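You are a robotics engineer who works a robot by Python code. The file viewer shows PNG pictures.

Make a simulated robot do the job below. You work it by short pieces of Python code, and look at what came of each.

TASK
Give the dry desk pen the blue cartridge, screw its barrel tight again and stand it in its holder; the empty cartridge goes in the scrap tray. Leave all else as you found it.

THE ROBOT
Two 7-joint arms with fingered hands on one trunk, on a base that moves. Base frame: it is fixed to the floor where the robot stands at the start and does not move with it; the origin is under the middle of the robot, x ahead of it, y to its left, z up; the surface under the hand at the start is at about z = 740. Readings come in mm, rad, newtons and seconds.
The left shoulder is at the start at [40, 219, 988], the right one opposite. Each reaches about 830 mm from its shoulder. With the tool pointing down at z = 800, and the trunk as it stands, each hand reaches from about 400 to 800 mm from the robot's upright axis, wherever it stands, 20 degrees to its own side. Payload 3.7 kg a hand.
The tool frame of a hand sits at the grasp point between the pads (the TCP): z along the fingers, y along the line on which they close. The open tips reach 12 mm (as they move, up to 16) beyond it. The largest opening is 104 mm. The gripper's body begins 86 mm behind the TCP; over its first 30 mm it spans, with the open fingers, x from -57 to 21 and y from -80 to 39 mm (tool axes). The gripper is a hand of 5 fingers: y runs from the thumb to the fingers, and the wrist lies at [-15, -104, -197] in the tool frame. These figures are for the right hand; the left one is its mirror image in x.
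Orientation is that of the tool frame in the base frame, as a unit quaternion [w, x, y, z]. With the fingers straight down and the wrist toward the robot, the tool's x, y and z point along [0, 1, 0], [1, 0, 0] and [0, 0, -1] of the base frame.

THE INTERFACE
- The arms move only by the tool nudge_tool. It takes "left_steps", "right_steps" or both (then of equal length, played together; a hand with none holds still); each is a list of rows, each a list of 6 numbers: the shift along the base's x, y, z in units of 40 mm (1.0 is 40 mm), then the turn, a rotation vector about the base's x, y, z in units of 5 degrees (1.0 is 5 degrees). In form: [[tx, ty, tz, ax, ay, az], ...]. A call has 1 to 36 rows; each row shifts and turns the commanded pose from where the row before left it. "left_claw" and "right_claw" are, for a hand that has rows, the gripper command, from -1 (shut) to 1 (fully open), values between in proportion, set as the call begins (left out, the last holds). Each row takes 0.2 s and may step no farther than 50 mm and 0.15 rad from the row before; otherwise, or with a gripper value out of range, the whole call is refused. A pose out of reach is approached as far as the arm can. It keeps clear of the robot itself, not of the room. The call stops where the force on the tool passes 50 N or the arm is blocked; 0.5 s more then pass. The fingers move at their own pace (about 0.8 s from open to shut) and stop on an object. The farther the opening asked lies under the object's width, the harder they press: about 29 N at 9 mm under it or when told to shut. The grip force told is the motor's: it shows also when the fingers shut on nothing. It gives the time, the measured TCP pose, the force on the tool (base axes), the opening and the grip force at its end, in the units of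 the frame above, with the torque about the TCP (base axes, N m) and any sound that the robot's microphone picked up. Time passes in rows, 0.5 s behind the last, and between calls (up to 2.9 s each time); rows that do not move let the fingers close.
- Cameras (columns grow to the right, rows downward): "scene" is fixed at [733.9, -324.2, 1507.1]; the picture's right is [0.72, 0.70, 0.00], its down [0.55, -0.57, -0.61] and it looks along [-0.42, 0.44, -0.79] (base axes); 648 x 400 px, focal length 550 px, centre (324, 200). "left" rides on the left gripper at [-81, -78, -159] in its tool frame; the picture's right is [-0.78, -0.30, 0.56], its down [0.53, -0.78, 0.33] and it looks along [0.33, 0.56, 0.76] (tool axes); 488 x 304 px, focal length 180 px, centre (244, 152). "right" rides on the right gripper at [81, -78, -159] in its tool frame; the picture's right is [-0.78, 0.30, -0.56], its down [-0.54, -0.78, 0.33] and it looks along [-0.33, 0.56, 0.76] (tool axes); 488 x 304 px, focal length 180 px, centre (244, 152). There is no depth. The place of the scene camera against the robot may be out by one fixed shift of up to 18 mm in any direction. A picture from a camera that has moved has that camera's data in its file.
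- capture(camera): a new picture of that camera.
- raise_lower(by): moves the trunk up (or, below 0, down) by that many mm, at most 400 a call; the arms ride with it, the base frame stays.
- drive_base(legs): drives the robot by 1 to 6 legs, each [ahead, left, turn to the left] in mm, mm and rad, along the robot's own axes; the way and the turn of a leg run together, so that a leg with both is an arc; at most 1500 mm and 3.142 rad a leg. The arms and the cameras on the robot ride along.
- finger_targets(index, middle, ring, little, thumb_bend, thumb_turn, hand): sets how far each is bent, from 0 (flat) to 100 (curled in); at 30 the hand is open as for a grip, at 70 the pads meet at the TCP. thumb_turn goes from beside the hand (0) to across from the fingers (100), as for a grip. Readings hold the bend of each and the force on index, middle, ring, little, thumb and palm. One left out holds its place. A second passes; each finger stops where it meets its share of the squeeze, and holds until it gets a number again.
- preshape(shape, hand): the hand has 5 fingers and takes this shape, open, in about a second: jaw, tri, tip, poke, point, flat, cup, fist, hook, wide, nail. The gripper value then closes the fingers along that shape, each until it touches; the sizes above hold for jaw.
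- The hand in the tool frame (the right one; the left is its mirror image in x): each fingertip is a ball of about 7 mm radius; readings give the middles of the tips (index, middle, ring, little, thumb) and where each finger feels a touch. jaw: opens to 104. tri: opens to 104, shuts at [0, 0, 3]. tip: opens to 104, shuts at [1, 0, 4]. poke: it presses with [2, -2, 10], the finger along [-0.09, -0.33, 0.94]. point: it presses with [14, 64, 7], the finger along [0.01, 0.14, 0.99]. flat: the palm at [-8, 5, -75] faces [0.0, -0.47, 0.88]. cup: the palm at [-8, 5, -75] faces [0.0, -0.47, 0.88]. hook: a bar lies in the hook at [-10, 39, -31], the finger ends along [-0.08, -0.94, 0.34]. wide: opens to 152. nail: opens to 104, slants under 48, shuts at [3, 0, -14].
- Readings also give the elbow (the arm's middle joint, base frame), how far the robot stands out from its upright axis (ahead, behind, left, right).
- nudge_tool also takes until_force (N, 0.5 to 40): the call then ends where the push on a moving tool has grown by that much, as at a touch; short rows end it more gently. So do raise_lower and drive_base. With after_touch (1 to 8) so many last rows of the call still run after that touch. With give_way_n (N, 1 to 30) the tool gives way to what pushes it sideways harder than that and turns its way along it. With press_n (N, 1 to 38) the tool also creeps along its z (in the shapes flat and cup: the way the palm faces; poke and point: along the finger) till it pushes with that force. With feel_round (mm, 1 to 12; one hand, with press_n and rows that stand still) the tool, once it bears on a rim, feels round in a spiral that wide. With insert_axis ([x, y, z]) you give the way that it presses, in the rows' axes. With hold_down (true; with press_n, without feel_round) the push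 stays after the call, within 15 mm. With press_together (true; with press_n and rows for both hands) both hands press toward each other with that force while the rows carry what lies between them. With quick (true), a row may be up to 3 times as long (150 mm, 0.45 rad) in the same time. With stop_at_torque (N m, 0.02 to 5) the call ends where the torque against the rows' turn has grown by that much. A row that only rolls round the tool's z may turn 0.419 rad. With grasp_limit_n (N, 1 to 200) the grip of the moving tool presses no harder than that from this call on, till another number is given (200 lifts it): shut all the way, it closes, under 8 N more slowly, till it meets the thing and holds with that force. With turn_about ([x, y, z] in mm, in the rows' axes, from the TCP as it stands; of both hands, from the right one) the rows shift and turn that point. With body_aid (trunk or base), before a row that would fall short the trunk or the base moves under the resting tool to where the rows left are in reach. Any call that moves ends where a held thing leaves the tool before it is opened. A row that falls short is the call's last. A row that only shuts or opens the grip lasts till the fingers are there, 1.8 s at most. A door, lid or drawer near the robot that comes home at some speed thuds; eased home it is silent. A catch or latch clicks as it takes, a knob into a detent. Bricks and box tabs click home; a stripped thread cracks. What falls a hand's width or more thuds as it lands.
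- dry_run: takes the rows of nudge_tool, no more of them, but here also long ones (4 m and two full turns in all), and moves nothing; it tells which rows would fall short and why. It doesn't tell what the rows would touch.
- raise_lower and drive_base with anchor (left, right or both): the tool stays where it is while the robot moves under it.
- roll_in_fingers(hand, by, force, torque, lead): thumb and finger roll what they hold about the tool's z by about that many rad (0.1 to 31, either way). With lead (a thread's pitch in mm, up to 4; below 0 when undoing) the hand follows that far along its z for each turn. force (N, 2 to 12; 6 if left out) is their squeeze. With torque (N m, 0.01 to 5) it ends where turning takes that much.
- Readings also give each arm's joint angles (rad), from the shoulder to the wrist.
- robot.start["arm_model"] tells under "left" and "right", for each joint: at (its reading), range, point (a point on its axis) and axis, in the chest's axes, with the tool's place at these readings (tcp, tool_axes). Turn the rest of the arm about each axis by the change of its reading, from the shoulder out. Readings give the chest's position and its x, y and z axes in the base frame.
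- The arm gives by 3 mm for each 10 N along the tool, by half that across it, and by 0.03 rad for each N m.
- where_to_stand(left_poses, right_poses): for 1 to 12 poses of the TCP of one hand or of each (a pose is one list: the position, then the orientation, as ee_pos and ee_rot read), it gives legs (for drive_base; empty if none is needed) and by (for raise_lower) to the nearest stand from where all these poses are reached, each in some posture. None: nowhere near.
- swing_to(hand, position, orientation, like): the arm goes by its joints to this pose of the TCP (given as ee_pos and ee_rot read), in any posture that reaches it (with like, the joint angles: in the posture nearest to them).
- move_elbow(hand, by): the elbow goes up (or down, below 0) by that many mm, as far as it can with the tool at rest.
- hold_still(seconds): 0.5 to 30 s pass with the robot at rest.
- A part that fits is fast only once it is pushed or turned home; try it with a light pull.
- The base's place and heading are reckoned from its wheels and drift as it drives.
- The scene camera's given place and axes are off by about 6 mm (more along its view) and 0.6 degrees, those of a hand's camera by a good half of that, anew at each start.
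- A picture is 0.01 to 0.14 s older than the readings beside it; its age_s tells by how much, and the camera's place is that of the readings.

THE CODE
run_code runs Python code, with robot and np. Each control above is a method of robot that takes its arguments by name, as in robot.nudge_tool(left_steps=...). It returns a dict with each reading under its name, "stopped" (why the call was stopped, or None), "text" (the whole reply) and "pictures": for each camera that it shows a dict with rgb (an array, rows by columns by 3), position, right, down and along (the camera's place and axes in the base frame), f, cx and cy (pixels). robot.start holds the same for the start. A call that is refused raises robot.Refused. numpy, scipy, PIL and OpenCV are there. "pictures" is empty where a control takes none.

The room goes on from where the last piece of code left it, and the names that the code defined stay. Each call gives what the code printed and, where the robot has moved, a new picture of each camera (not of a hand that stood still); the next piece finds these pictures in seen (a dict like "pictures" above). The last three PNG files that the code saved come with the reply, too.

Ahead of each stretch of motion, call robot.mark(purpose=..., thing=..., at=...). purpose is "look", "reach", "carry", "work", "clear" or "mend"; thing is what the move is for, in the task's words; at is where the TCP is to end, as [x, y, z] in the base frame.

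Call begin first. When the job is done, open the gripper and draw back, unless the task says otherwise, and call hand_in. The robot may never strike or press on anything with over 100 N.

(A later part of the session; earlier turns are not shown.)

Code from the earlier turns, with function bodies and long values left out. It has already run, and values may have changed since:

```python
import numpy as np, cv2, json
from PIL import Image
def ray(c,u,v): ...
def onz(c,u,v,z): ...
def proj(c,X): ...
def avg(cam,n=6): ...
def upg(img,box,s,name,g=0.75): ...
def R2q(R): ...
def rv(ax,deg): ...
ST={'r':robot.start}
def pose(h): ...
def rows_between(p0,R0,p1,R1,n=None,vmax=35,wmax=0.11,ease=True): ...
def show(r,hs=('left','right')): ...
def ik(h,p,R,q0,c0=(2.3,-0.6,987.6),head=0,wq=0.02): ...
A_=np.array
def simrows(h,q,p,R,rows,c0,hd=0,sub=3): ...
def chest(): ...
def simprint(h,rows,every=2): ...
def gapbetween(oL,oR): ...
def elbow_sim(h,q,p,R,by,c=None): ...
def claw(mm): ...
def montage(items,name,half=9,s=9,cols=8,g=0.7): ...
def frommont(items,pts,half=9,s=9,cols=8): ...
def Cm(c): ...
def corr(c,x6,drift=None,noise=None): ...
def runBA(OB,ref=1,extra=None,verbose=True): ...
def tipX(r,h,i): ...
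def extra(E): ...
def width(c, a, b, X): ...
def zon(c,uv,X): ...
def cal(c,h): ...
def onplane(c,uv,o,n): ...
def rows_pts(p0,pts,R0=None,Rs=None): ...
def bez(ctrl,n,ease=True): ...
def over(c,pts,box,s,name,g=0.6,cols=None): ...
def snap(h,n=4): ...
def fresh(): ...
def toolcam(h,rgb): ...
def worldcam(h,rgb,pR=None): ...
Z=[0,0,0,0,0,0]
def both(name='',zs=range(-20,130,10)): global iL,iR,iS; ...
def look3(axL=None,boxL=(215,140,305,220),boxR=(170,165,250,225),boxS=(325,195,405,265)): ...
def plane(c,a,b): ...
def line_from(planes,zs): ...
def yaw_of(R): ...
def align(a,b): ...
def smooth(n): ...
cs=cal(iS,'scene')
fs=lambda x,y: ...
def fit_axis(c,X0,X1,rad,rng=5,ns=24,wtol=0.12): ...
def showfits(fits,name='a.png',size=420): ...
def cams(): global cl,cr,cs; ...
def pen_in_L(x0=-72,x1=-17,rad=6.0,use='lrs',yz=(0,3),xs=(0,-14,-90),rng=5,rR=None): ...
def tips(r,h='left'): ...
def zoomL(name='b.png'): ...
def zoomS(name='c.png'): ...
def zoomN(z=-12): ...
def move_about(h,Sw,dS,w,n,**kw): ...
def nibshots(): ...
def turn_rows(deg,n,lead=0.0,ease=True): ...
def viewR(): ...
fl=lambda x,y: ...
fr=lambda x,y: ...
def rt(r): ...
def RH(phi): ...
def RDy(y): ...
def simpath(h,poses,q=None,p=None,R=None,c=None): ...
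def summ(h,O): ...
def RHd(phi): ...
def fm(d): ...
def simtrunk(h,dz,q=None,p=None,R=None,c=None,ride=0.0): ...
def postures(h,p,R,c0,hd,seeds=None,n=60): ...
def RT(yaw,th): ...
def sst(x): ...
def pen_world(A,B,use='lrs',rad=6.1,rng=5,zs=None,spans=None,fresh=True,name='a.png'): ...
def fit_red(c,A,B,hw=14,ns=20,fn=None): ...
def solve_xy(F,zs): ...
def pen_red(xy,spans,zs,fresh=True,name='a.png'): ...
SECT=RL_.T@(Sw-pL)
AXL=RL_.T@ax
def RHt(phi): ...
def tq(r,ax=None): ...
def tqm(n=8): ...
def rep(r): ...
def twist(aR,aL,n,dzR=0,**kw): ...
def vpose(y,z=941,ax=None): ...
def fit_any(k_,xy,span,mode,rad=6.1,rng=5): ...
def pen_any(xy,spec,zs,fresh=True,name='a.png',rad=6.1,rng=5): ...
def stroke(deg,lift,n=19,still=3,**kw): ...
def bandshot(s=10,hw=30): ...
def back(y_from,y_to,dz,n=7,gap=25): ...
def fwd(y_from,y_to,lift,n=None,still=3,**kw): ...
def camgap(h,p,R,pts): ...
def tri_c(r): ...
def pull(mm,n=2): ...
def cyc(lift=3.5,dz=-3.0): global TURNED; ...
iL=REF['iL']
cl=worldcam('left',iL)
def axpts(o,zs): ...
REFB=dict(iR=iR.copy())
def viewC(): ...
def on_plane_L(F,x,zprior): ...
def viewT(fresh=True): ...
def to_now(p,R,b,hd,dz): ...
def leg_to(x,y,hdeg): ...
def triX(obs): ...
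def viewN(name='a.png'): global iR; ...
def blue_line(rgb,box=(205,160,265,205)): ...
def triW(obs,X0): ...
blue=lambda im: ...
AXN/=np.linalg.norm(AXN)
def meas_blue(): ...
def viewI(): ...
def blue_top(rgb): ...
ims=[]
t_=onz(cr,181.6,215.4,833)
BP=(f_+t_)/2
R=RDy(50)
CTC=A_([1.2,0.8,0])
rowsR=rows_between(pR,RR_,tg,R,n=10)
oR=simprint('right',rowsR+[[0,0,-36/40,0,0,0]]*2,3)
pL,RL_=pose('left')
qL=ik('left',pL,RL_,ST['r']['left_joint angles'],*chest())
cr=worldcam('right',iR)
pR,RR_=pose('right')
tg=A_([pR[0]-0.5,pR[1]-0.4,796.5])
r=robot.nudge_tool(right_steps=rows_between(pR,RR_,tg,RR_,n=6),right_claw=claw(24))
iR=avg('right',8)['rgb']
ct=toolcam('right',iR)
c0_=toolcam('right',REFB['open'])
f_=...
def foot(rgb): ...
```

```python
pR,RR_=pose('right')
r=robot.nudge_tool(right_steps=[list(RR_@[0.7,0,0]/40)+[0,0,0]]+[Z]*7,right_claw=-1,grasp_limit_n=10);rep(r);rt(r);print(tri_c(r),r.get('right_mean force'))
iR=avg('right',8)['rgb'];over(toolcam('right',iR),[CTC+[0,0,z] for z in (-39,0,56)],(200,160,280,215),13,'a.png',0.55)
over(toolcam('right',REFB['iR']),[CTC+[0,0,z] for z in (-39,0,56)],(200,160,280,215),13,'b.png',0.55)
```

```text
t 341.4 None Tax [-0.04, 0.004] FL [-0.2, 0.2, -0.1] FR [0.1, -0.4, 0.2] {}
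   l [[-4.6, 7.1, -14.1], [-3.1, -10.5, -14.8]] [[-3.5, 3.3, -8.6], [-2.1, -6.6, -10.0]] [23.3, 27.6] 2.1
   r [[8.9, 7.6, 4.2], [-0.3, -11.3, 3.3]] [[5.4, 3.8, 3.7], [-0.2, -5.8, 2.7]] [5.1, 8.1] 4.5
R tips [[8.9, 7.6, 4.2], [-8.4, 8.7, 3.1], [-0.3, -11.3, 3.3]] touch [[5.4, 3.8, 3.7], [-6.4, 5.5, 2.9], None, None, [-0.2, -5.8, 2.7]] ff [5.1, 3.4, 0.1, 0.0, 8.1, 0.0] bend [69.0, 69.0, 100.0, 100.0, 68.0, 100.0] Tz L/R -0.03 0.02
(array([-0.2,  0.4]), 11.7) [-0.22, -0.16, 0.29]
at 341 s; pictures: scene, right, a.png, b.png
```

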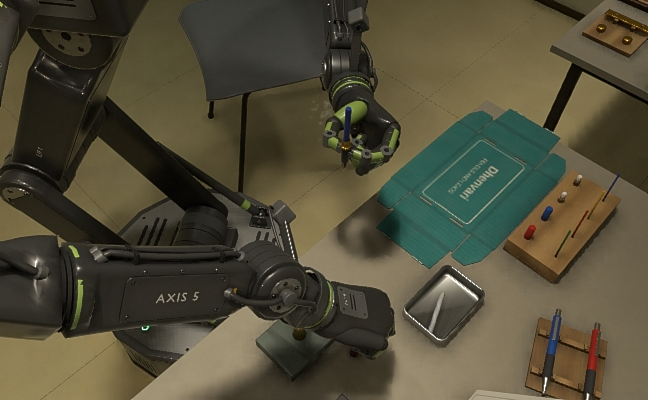

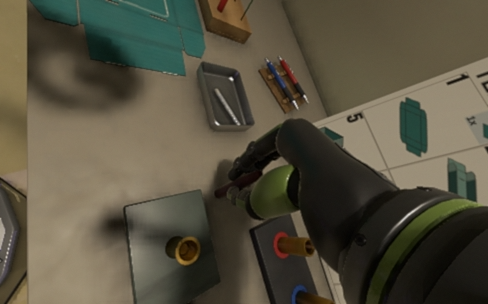

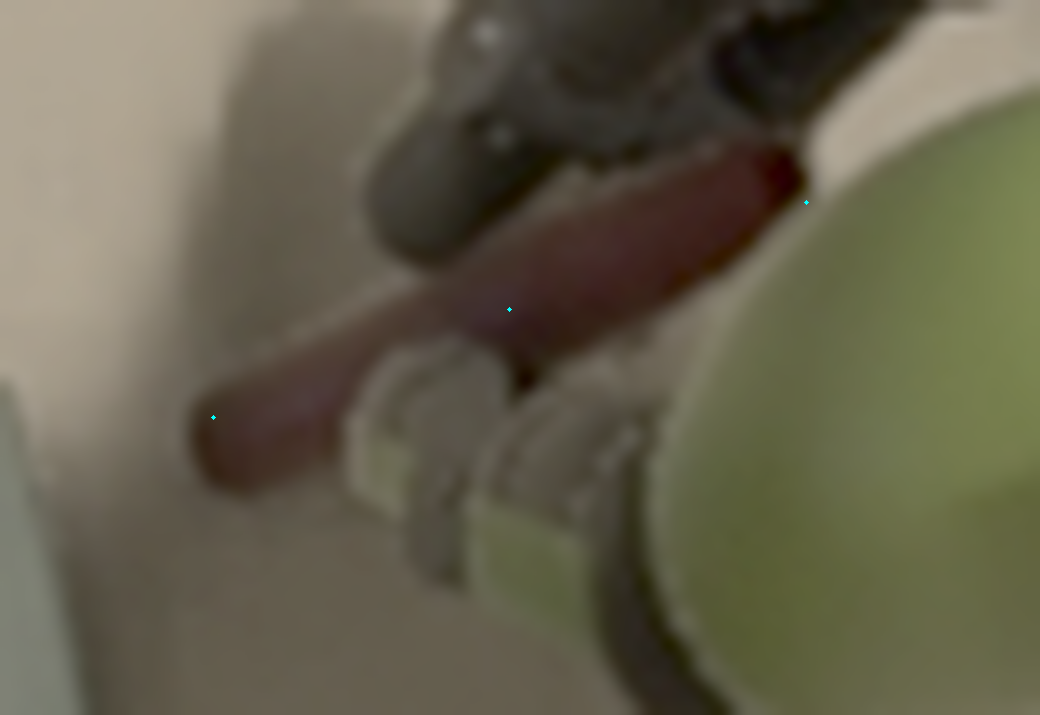

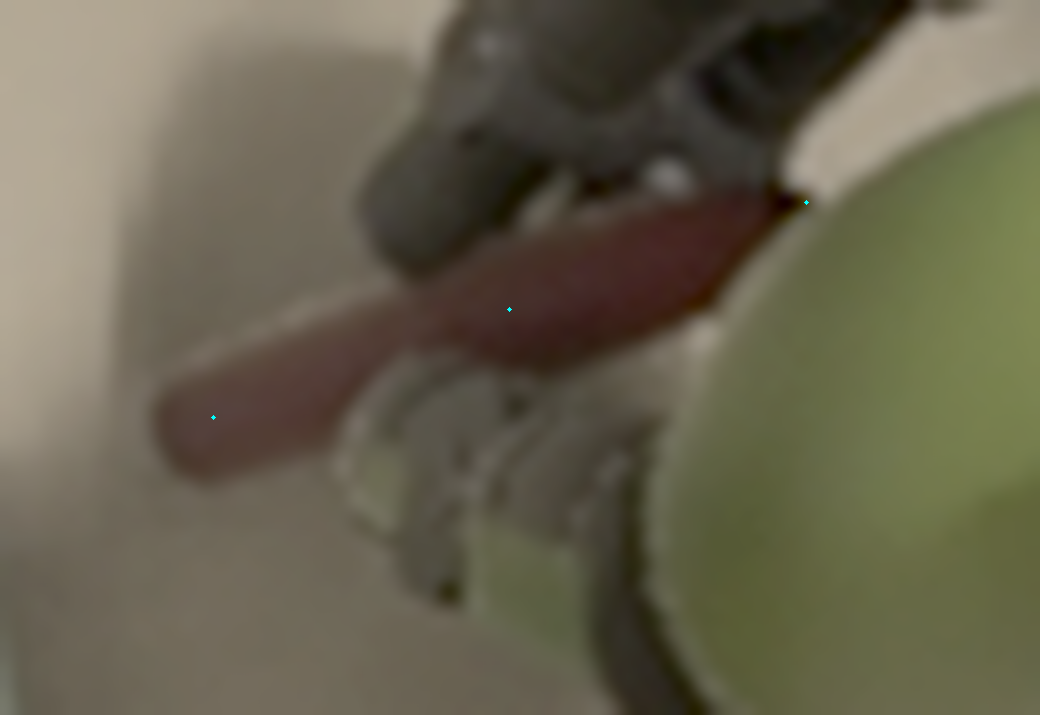

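```python
pR,RR_=pose('right');pL,RL_=pose('left');CT=A_([-0.2,0.2,0])
pLt=A_([505.,18.,982.]);top=pLt+RL_@(A_([-24,-3.0,-5.1])+AXN*51.5);print(top)
endp=A_([top[0],top[1],top[2]+14+56]);n=18;ss=smooth(n)
pts=bez([pR,pR+[0,0,240],A_([570,-70,1135.]),endp+[25,-35,14],endp],n);Rs=[RDy(50+50*sst((s-0.15)/0.85)) for s in ss]
rowsR=rows_pts(pR,pts,RR_,Rs);rowsL=[Z]*6+rows_between(pL,RL_,pLt,RL_,n=8);rowsL+=[Z]*(n-len(rowsL))
oR=simprint('right',rowsR,4);oL=simprint('left',rowsL,9);print(gapbetween(oL,oR));print([(p_-[0,0,56]-top).round().tolist() for p_ in pts[-7:]])
d=robot.dry_run(left_steps=rowsL,right_steps=rowsR);print(d['text'])
if 'every row is in reach' in d['text'] and min(gapbetween(oL,oR))>25:
    robot.mark(purpose="carry",thing="barrel of the desk pen",at=[float(top[0].round()),float(top[1].round()),1055.])
    r=robot.nudge_tool(left_steps=rowsL,right_steps=rowsR);rep(r);rt(r);show(r);print(r['right_joint angles'])
    cams();upg(iL,(235,95,395,205),7,'a.png',0.55);upg(iR,(185,155,275,215),12,'b.png',0.55)
```

```text
[ 500.05901189   27.59161841 1056.2112227 ]
0 [562. -62. 810.] [ 0.84  1.34 -1.48  1.82  0.77 -0.44  0.67] m 0.69 e 0.0 elb [ 398. -373. 1165.] wr [ 507. -151. 1007.] cl 118 low 788
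4 [563. -62. 891.] [ 0.99  1.46 -1.42  1.97  1.05 -0.59  0.46] m 0.54 e 0.0 elb [ 384. -394. 1198.] wr [ 509. -153. 1088.] cl 153 low 869
8 [562. -60. 998.] [ 1.18  1.53 -1.27  1.96  1.64 -0.86 -0.2 ] m 0.55 e 0.0 elb [ 374. -405. 1219.] wr [ 537. -163. 1196.] cl 195 low 976
12 [ 548.  -40. 1102.] [ 1.37  1.4  -1.11  1.82  1.94 -1.29 -0.55] m 0.7 e 0.0 elb [ 403. -376. 1220.] wr [ 565. -144. 1299.] cl 245 low 1080
16 [ 507.   17. 1129.] [ 1.45  1.24 -1.08  1.86  1.94 -1.36 -0.47] m 0.64 e 0.0 elb [ 434. -335. 1220.] wr [ 540.  -83. 1327.] cl 232 low 1107
17 [ 500.   28. 1126.] [ 1.45  1.22 -1.09  1.88  1.92 -1.35 -0.44] m 0.63 e 0.0 elb [ 437. -330. 1219.] wr [ 533.  -73. 1323.] cl 229 low 1104
0 [447.  28. 988.] [ 0.88  0.2  -1.63  1.44  1.01  0.39  1.59] m 0.6 e 0.0 elb [  84.  368. 1024.] wr [303. 192. 939.] cl 292 low 899
9 [476.  23. 985.] [ 0.94  0.11 -1.68  1.3   1.    0.44  1.68] m 0.51 e 0.0 elb [ 110.  352. 1035.] wr [332. 187. 936.] cl 265 low 878
17 [505.  18. 982.] [ 0.98  0.01 -1.73  1.14  0.97  0.5   1.78] m 0.42 e 0.0 elb [ 135.  331. 1046.] wr [361. 182. 933.] cl 238 low 875
[45, 44, 46, 53, 67, 82, 80, 73, 69, 72, 80, 89, 97, 105, 107, 106, 103, 101]
[[54.0, -77.0, -33.0], [48.0, -68.0, -10.0], [39.0, -55.0, 7.0], [28.0, -39.0, 17.0], [17.0, -23.0, 19.0], [7.0, -10.0, 17.0], [0.0, 0.0, 14.0]]
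every row is in reach
left fingertips at the last pose, as now bent (base frame): [[508.0, 34.0, 983.0], [490.0, 72.0, 963.0], [486.0, 75.0, 945.0], [485.0, 78.0, 932.0], [490.0, 31.0, 982.0]]
right fingertips at the last pose, as now bent (base frame): [[489.0, 34.0, 1123.0], [507.0, 38.0, 1124.0], [525.0, 26.0, 1192.0], [537.0, 28.0, 1197.0], [501.0, 17.0, 1124.0]]
t 345.5 None Tax [-0.034, 0.02] FL [0.3, -1.3, 0.1] FR [0.0, 0.4, -0.2] {}
   l [[-4.6, 7.1, -14.1], [-3.1, -10.5, -14.8]] [[-3.1, 3.2, -9.0], [-2.1, -7.0, -9.4]] [24.3, 27.7] 1.5
   r [[10.3, 6.6, 4.0], [-0.3, -11.3, 3.3]] [[5.0, 4.3, 3.7], [0.2, -5.0, 2.6]] [5.2, 8.9] 4.4
R tips [[10.3, 6.6, 4.0], [-8.4, 8.7, 3.1], [-0.3, -11.3, 3.3]] touch [[5.0, 4.3, 3.7], [-5.8, 5.5, 2.3], None, None, [0.2, -5.0, 2.6]] ff [5.2, 5.3, 0.1, 0.0, 8.9, 0.0] bend [70.0, 69.0, 100.0, 100.0, 68.0, 100.0] Tz L/R -0.03 0.02
t 345.5 stopped None
left pos [504.8, 17.9, 980.6] rot [0.597, 0.396, 0.503, -0.484] F [0.3, -1.3, 0.1] T [-0.04, -0.02, -0.03] gap 1.5 gf 25.7 ff [24.3, 0.0, 0.0, 0.0, 27.7, 0.0]
right pos [500.1, 28.1, 1125.6] rot [-0.001, -0.086, 0.996, 0.0] F [0.0, 0.4, -0.2] T [0.01, 0.02, 0.02] gap 4.4 gf 9.6 ff [5.2, 5.3, 0.1, 0.0, 8.9, 0.0]
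   left_touch [[-3.1, 3.2, -9.0], None, None, None, [-2.1, -7.0, -9.4]]
   right_touch [[5.0, 4.3, 3.7], [-5.8, 5.5, 2.3], None, None, [0.2, -5.0, 2.6]]
   left joints allow a turn about the tool's z of [0.698, -0.873]
   right joints allow a turn about the tool's z of [3.491, -2.618]
[1.422, 1.215, -1.056, 1.888, 1.911, -1.356, -0.431]
at 345 s; pictures: scene, right, left, a.png, b.png
```

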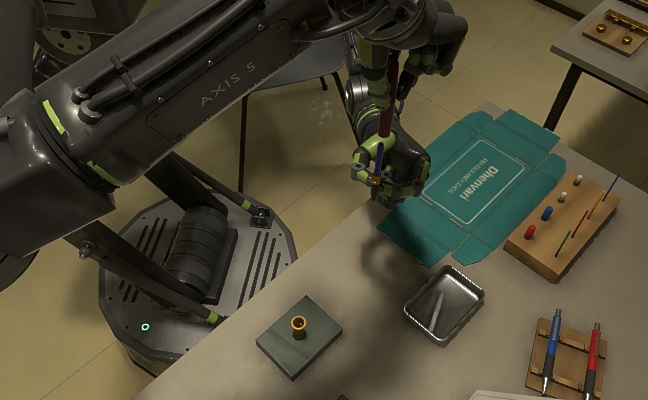

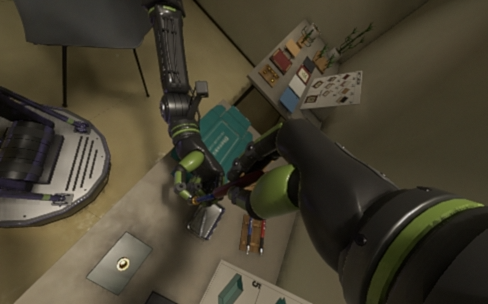

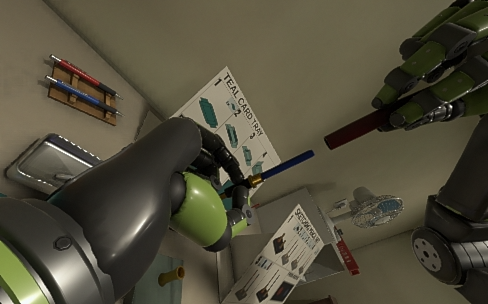

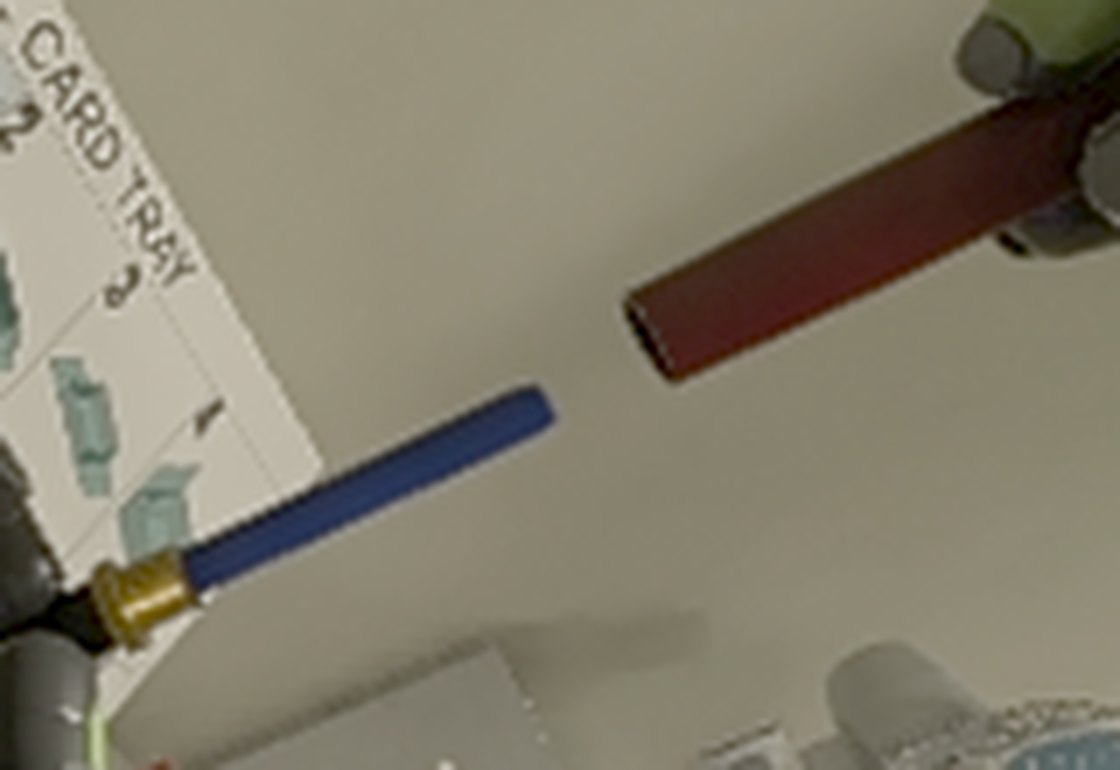

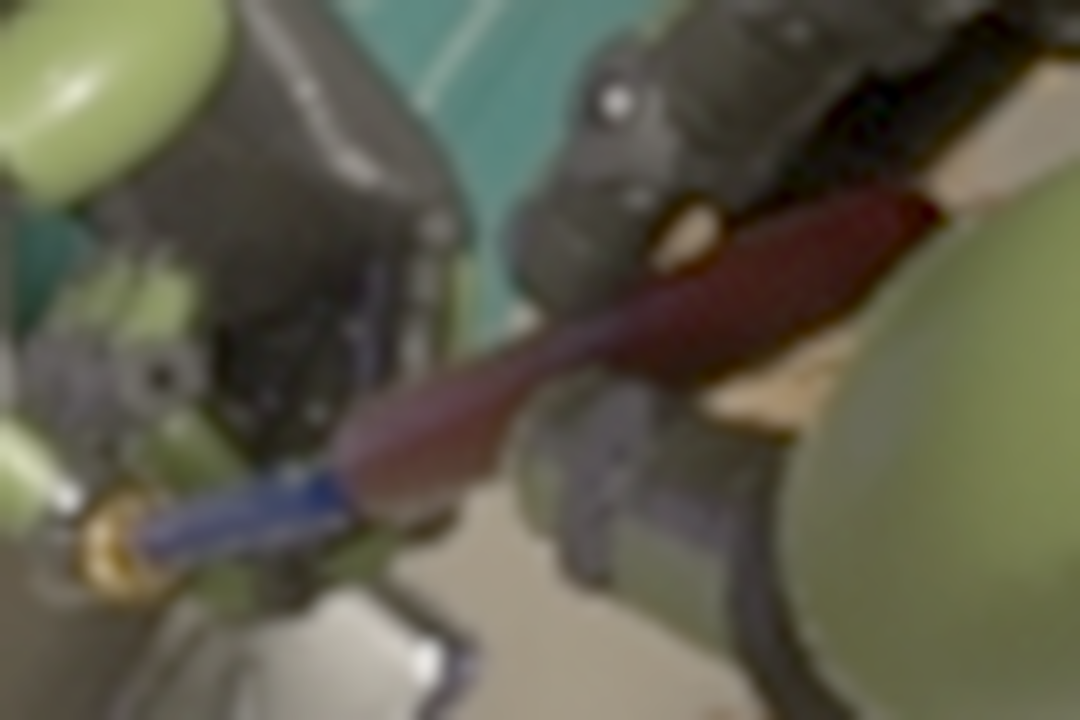

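```python
pR,RR_=pose('right');pL,RL_=pose('left')
zb=pL[2]+24
FC=[fit_red(cl,A_([499,27,zb+5]),A_([499,27,zb+46]),fn=blue),fit_red(cr,A_([499,27,zb+6]),A_([499,27,zb+44]),fn=blue),fit_red(cs,A_([499,31,zb+8]),A_([499,31,zb+44]),fn=blue)];print([(f_['off'],f_['k']) for f_ in FC])
oC=solve_xy(FC[:2],(pL[2]+1,zb,zb+50));dC=oC[-1]-oC[0];dC/=np.linalg.norm(dC);print('cart dir',dC.round(3),[(RL_.T@(o-pL)).round(1) for o in oC])
FBl=fit_axis(cl,A_([501,28,pR[2]-52]),A_([500,28,pR[2]-12]),6.15,6,wtol=0.08)
a_,b_=A_([217.1,193.5]),A_([250.8,178.5]);FBr=dict(a=a_,b=b_,plane=plane(cr,a_,b_),c=cr,hw=(4.6,6.6),n=A_([0.407,0.914]))
showfits(FC[:2]+[FBl],'a.png');showfits([FBr],'b.png',840)
oB=solve_xy([FBl,FBr],(pR[2]-56,pR[2]));dB=oB[-1]-oB[0];dB/=np.linalg.norm(dB);print('barrel dir',dB.round(3),[(RR_.T@(o-pR)).round(1) for o in oB])
over(cl,[oC[1]+dC*k for k in (0,45,50,55)]+[oB[0]+dB*k for k in (-5,0,5)],(250,125,350,195),11,'c.png',0.55)
```

```text
[((np.float64(-0.2), np.float64(-0.6)), (3.0, 20)), ((np.float64(0.5), np.float64(1.2)), (2.6, 20)), ((np.float64(4.1), np.float64(4.5)), (3.1, 17))]
z 981.6 [499.  27.] res [ 0. -0.]
z 1004.6 [499.4  26.7] res [ 0. -0.]
z 1054.6 [500.5  26. ] res [0. 0.]
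cart dir [ 0.021 -0.014  1.   ] [array([-2.8, -3.7, -9.8]), array([-25.3,  -3.7,  -5.2]), array([-74.3,  -3.5,   4.7])]
z 1069.6 [500.9  28.4] res [ 0. -0.]
z 1125.6 [500.1  31. ] res [ 0. -0.]
barrel dir [-0.015  0.047  0.999] [array([-1. ,  0.2, 56. ]), array([-0.5,  2.9, -0. ])]
at 345 s; pictures: a.png, b.png, c.png
```

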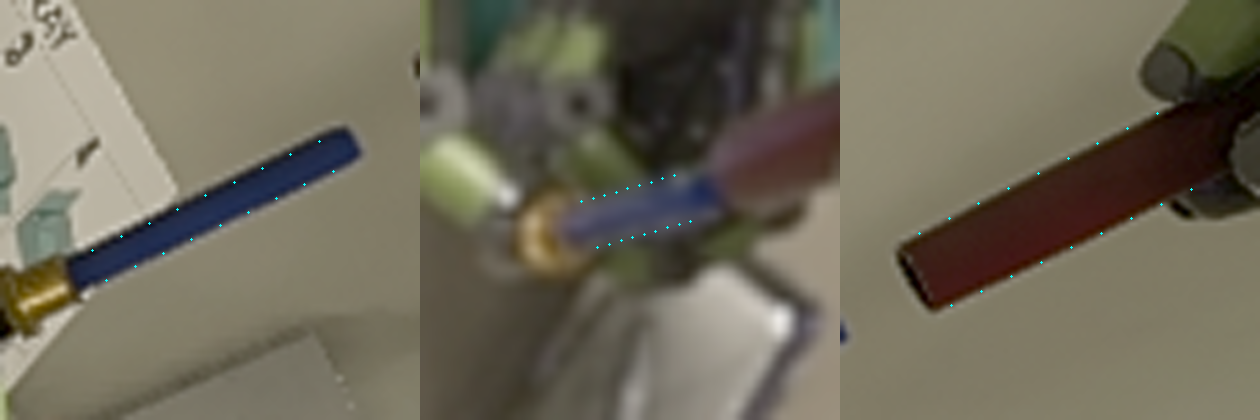

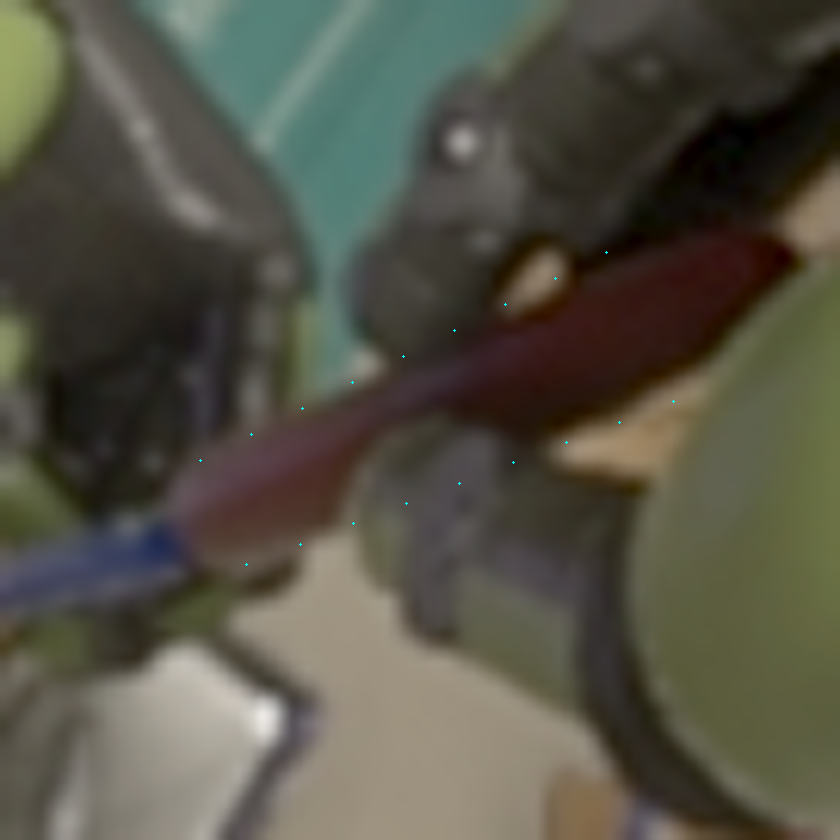

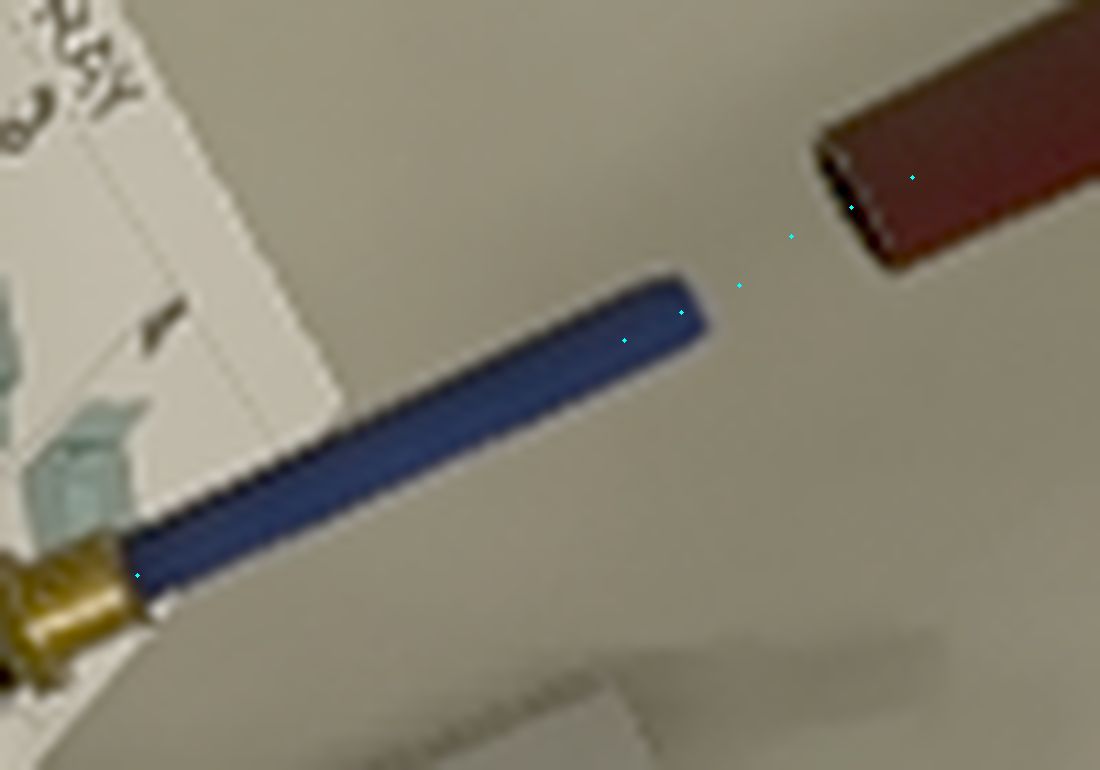

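```python
Sw=oC[0]+[0.3,0.3,0];wL=align(dC,A_([0,0,1.]));wR=align(dB,A_([0,0,1.]));BOT=A_([oB[0][0],oB[0][1],1069.8]);BOTt=RR_.T@(BOT-pR);DBt=RR_.T@dB
tgt=A_([Sw[0],Sw[1],1060.0])
r=robot.nudge_tool(left_steps=move_about('left',Sw,[0,0,0],wL,4),right_steps=move_about('right',BOT,tgt-BOT,wR,4));rep(r)
cams();pR,RR_=pose('right');pL,RL_=pose('left');zb=pL[2]+23
FC=[fit_axis(cl,A_([499.3,27.3,zb+5]),A_([499.3,27.3,zb+46]),3.45,4,wtol=0.08),fit_red(cr,A_([499.3,27.3,zb+6]),A_([499.3,27.3,zb+38]),fn=blue)];print([(f_['off'],f_['k']) for f_ in FC])
oC=solve_xy(FC,(pL[2]+1,zb,zb+52))
FBl=fit_axis(cl,A_([499.3,27.3,pR[2]-52]),A_([499.3,27.3,pR[2]-12]),6.15,4,wtol=0.08);FBr['plane']=plane(cr,a_,b_);FBr['c']=cr
oB=solve_xy([FBl,FBr],(zb+52,pR[2]));print('offset at the top',(oB[0]-oC[2]).round(1))
pts=[oC[1]+(oC[2]-oC[1])/52*k for k in (0,26,52,60,80,100)]
over(cl,pts,(250,115,370,195),9,'a.png',0.55);over(cr,pts,(185,160,265,215),13,'b.png',0.55)
uv=proj(cs,oC[2]).astype(int);upg(iS['rgb'],(uv[0]-25,uv[1]-45,uv[0]+35,uv[1]+45),11,'c.png',0.55)
```

```text
t 346.7 None Tax [0.014, 0.017] FL [1.2, 0.5, 0.2] FR [-0.8, -0.4, -0.1] {}
   l [[-4.6, 7.1, -14.1], [-3.1, -10.5, -14.8]] [[-3.6, 2.8, -9.4], [-2.1, -6.9, -10.2]] [24.4, 27.8] 1.5
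   r [[9.0, 5.7, 3.2], [-0.3, -11.3, 3.3]] [[5.2, 3.7, 3.0], [0.0, -5.3, 2.7]] [5.5, 8.6] 4.3
[((np.float64(0.4), np.float64(0.7)), 0.92), ((np.float64(0.1), np.float64(-0.4)), (2.8, 20))]
z 982.1 [499.7  26.5] res [0. 0.]
z 1004.1 [499.3  26.7] res [-0.  0.]
z 1056.1 [498.4  27.3] res [0. 0.]
z 1056.1 [499.3  26.9] res [0. 0.]
z 1117.0 [499.2  27. ] res [-0.  0.]
offset at the top [ 0.8 -0.4  0. ]
at 347 s; pictures: scene, right, a.png, b.png, c.png
```

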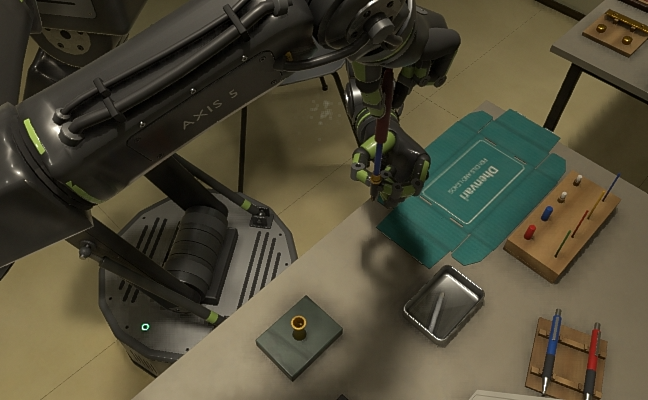

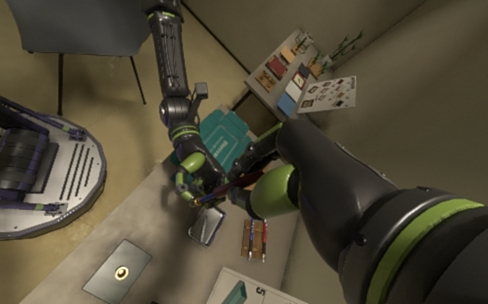

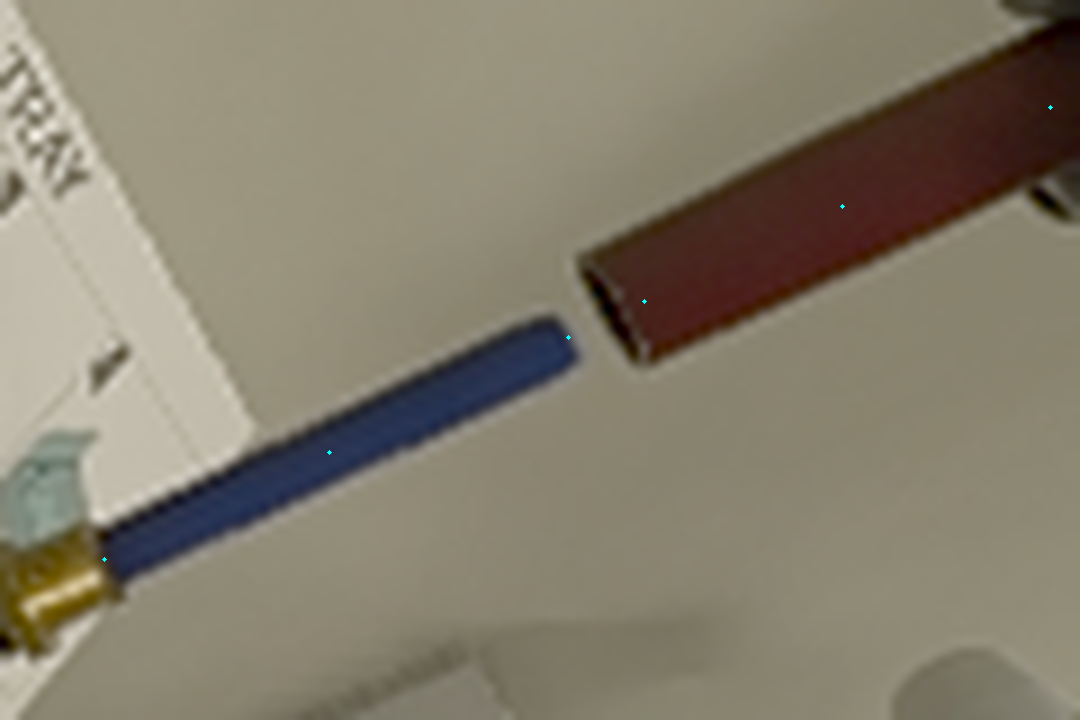

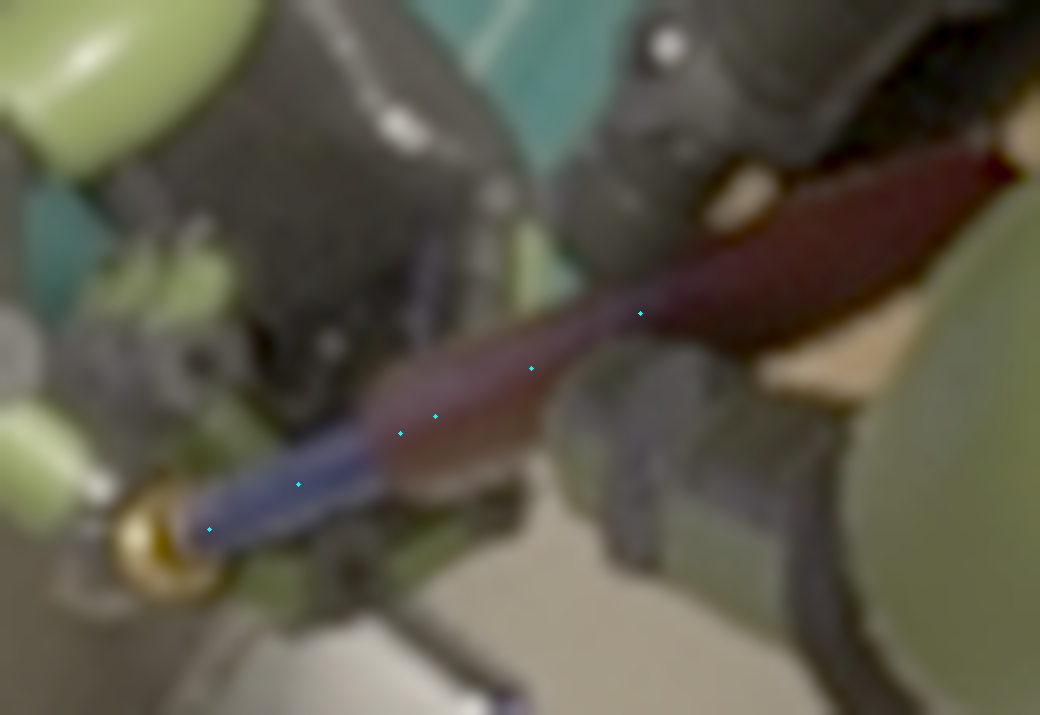

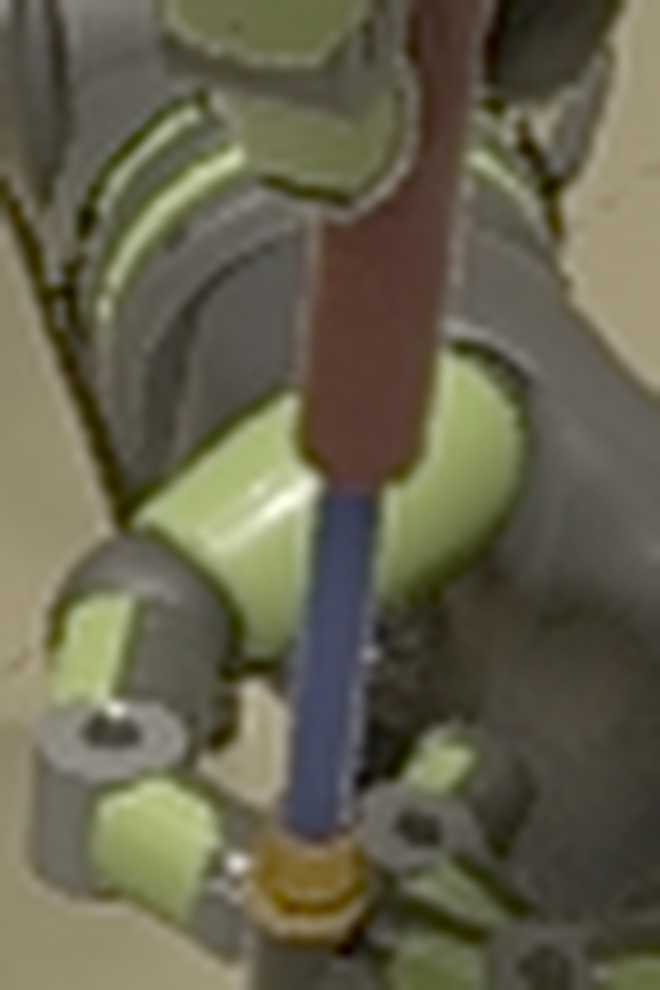

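```python
from PIL import Image
cams()
T=[]
for c in (cl,cr,cs):
    uv=proj(c,A_([499.3,26.9,1050])).astype(int);hw=60
    im=np.pad(c['rgb'],((hw,hw),(hw,hw),(0,0)))[uv[1]:uv[1]+2*hw,uv[0]:uv[0]+2*hw]
    T.append(cv2.resize((255*(im/255.)**.6).astype(np.uint8),None,fx=4,fy=4,interpolation=cv2.INTER_LANCZOS4))
Image.fromarray(np.hstack(T)).save('a.png')
Image.fromarray(cs['rgb'].astype(np.uint8)).resize((1296,800)).save('b.png')
print(BOTt,DBt,SECT,AXL)
p,R=pose('right');print(p+R@BOTt,R@DBt,yaw_of(R),R[:,2])
```

```text
[-0.97923988  0.15437127 55.79818644] [ 0.00873718  0.04860388 -0.99877992] [-3.29904402 -2.54239988 -8.80164384] [-0.98713335  0.0366334   0.15564624]
[ 499.04901398   26.59825415 1061.25829949] [7.88351435e-04 3.76794177e-03 9.99992591e-01] 99.8568441397808 [-0.01772898  0.04262234 -0.99893394]
at 347 s; pictures: a.png, b.png
```

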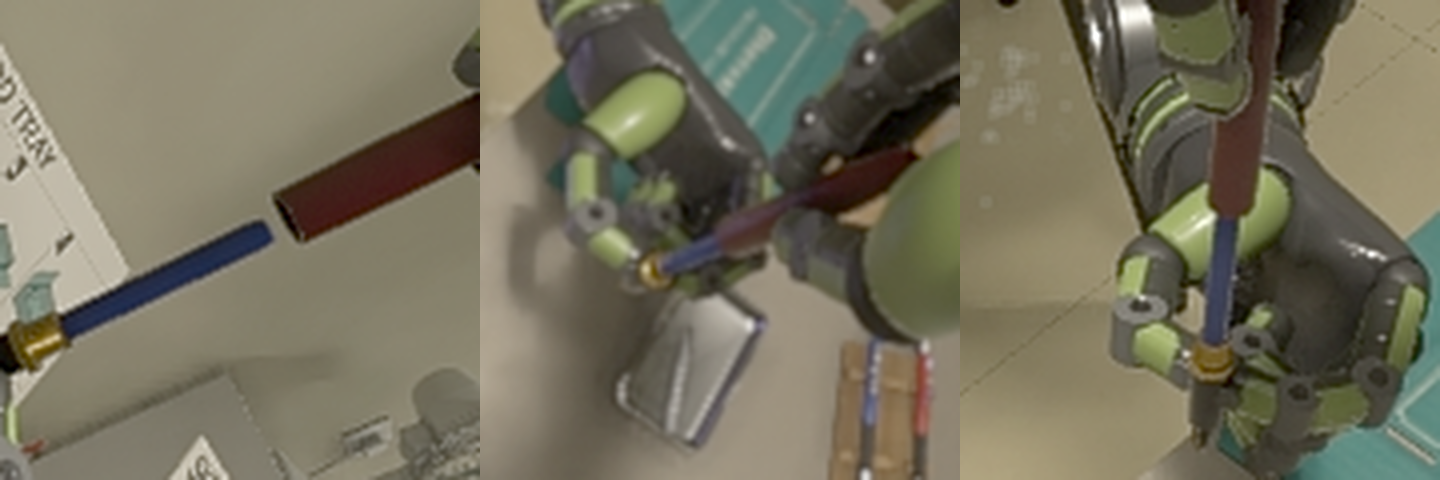

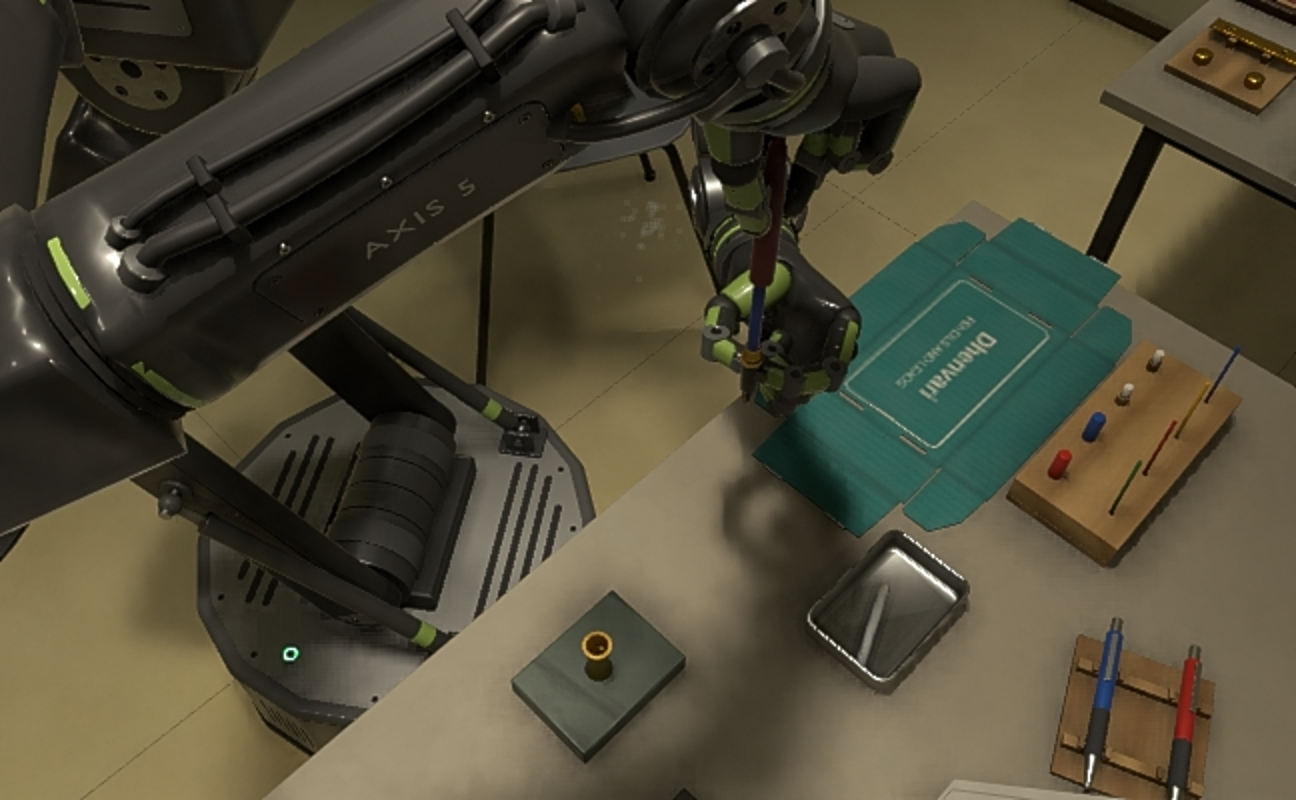

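```python
p,R=pose('right');M0=p+R@BOTt
AXW=A_([499.2,26.9,1000.])
St=BOTt.copy()
zs=[-4,-8,-12,-16,-21,-26,-31,-36,-41,-46,-50.5]
ang=[0,0,0,2,7,12,17,22,27,32,35]
xy=[(-0.3,0.4)]*3+[(-0.2,0.4)]*3+[(0.1,0.3)]*5
Rs=[rv('z',a)@R for a in ang];pts=[M0+A_([d[0],d[1],z])-Rk@St for z,d,Rk in zip(zs,xy,Rs)]
rows=rows_pts(p,pts,R,Rs)
d=robot.dry_run(right_steps=rows);print(d['text'])
robot.mark(purpose='carry',thing='barrel onto the pen section',at=[float(x) for x in pts[-1]])
r=robot.nudge_tool(right_steps=rows,until_force=3);rep(r);rt(r)
p,R=pose('right');print(p+R@BOTt,R@DBt,yaw_of(R))
cams()
def tiles(P,hw=40,s=6,cc=None,g=.6):
    T=[]
    for c in (cc or (cl,cr,cs)):
        uv=proj(c,A_(P)).astype(int)
        im=np.pad(c['rgb'],((hw,hw),(hw,hw),(0,0)))[uv[1]:uv[1]+2*hw,uv[0]:uv[0]+2*hw]
        T.append(cv2.resize((255*(im/255.)**g).astype(np.uint8),None,fx=s,fy=s,interpolation=cv2.INTER_LANCZOS4))
    return np.hstack(T)
Image.fromarray(tiles([499.3,26.9,1005])).save('a.png')
```

```text
every row is in reach
right fingertips at the last pose, as now bent (base frame): [[490.0, 22.0, 1064.0], [500.0, 38.0, 1064.0], [525.0, 38.0, 1132.0], [533.0, 45.0, 1136.0], [508.0, 17.0, 1063.0]]
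t 349.4 None Tax [-0.009, 0.02] FL [0.2, -0.1, -0.5] FR [-0.2, 0.1, 0.9] {}
   l [[-4.6, 7.1, -14.1], [-3.1, -10.5, -14.8]] [[-2.9, 2.9, -9.0], [-2.5, -7.0, -11.0]] [24.5, 27.7] 1.5
   r [[8.8, 5.4, 3.4], [-0.3, -11.3, 3.3]] [[4.9, 3.4, 4.2], [-0.8, -6.6, 3.1]] [4.2, 5.7] 3.1
R tips [[8.8, 5.4, 3.4], [-9.3, 9.5, 4.4], [-0.3, -11.3, 3.3]] touch [[4.9, 3.4, 4.2], [-5.9, 6.3, 3.9], None, None, [-0.8, -6.6, 3.1]] ff [4.2, 3.5, 0.1, 0.1, 5.7, 0.0] bend [70.0, 68.0, 100.0, 100.0, 68.0, 100.0] Tz L/R -0.01 0.02
[ 499.40902014   27.81619822 1010.47541221] [ 3.50721643e-04 -2.44409865e-03  9.99996952e-01] 134.80585149899602
at 349 s; pictures: scene, right, a.png
```

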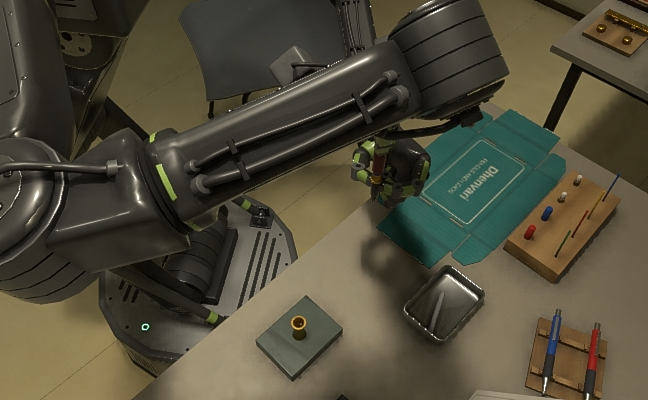

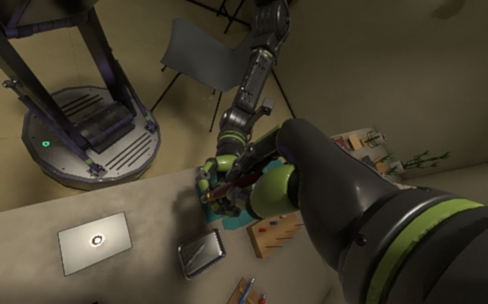

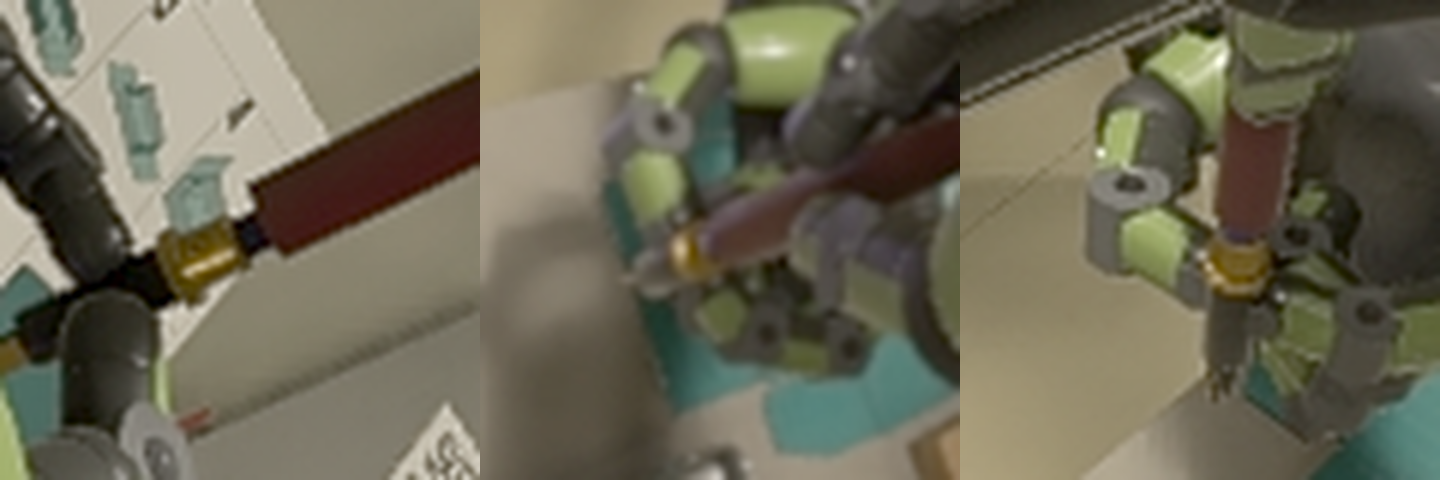

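```python
Image.fromarray(tiles([499.3,26.9,1005],hw=20,s=12,g=.5)).save('a.png')
print(cl['position'],cr['position'],cs['position'])
```

```text
[ 394.92280906  163.84280748 1030.81245097] [ 505.48871773  -93.00404279 1225.37497074] [ 739.66280288 -298.02556943 1496.42583748]
at 349 s; pictures: a.png
```

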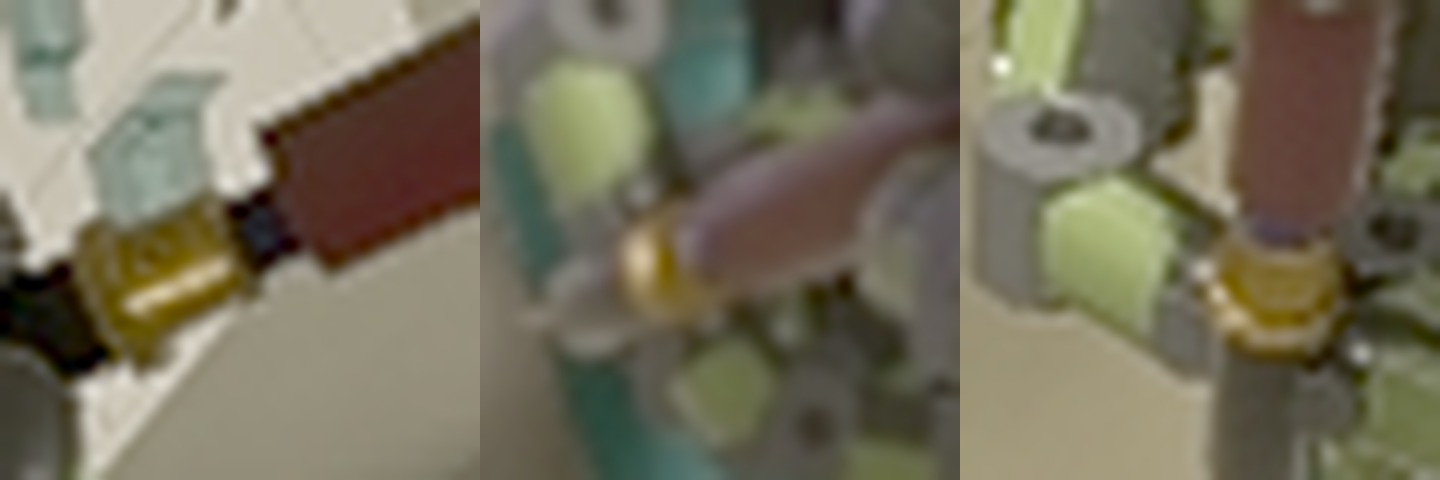

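```python
P,F=pen_red((499.5,27.5),{'l':(1013,1052),'r':(1018,1048),'s':(1016,1040)},[1010,1030,1066],fresh=False,name='a.png')
gold=lambda im: 0.5*(im[...,0]+im[...,1])-im[...,2]
G=[fit_red(c,A_([499.3,26.9,z0]),A_([499.3,26.9,z1]),fn=gold,hw=9,ns=8) for c,z0,z1 in ((cl,994,1002),(cr,992,998),(cs,992,1000))]
showfits(G,'b.png');print([(g['off'],g['k']) for g in G]);solve_xy(G,[997])
for c,uv in ((cl,[(296,200),(236,241),(108,301)]),):
    u0=proj(c,A_([499.3,26.9,1005])).astype(int)-20
    for u in uv:
        q=u0+A_(u)/12;p0,d=ray(c,*q);t=((A_([499.3,26.9])-p0[:2])@d[:2])/(d[:2]@d[:2]);print(u,(p0+t*d).round(1))
```

```text
[((1.4, 1.2), (4.4, 19), [-0.8, -0.6, 0.01]), ((1.0, -1.7), (2.2, 15), [0.97, 0.22, 0.11]), ((5.3, 5.8), (5.1, 19), [0.82, 0.57, -0.01])]
z 1010 [502.   27.7] res [-3.4  0.4 -3.8]
z 1030 [498.8  32.5] res [-3.6  0.4 -4. ]
z 1066 [492.9  41.1] res [-4.   0.5 -4.4]
[((np.float64(0.9), np.float64(-3.4)), (2.1, 5)), ((np.float64(0.2), np.float64(3.5)), (1.9, 6)), ((np.float64(5.1), np.float64(4.6)), (2.6, 5))]
z 997 [503.5  27.3] res [-2.4  0.1 -2.1]
(296, 200) [ 500.6   27.9 1010.8]
(236, 241) [ 500.    27.4 1005.1]
(108, 301) [500.1  27.5 993.6]
at 349 s; pictures: a.png, b.png
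```

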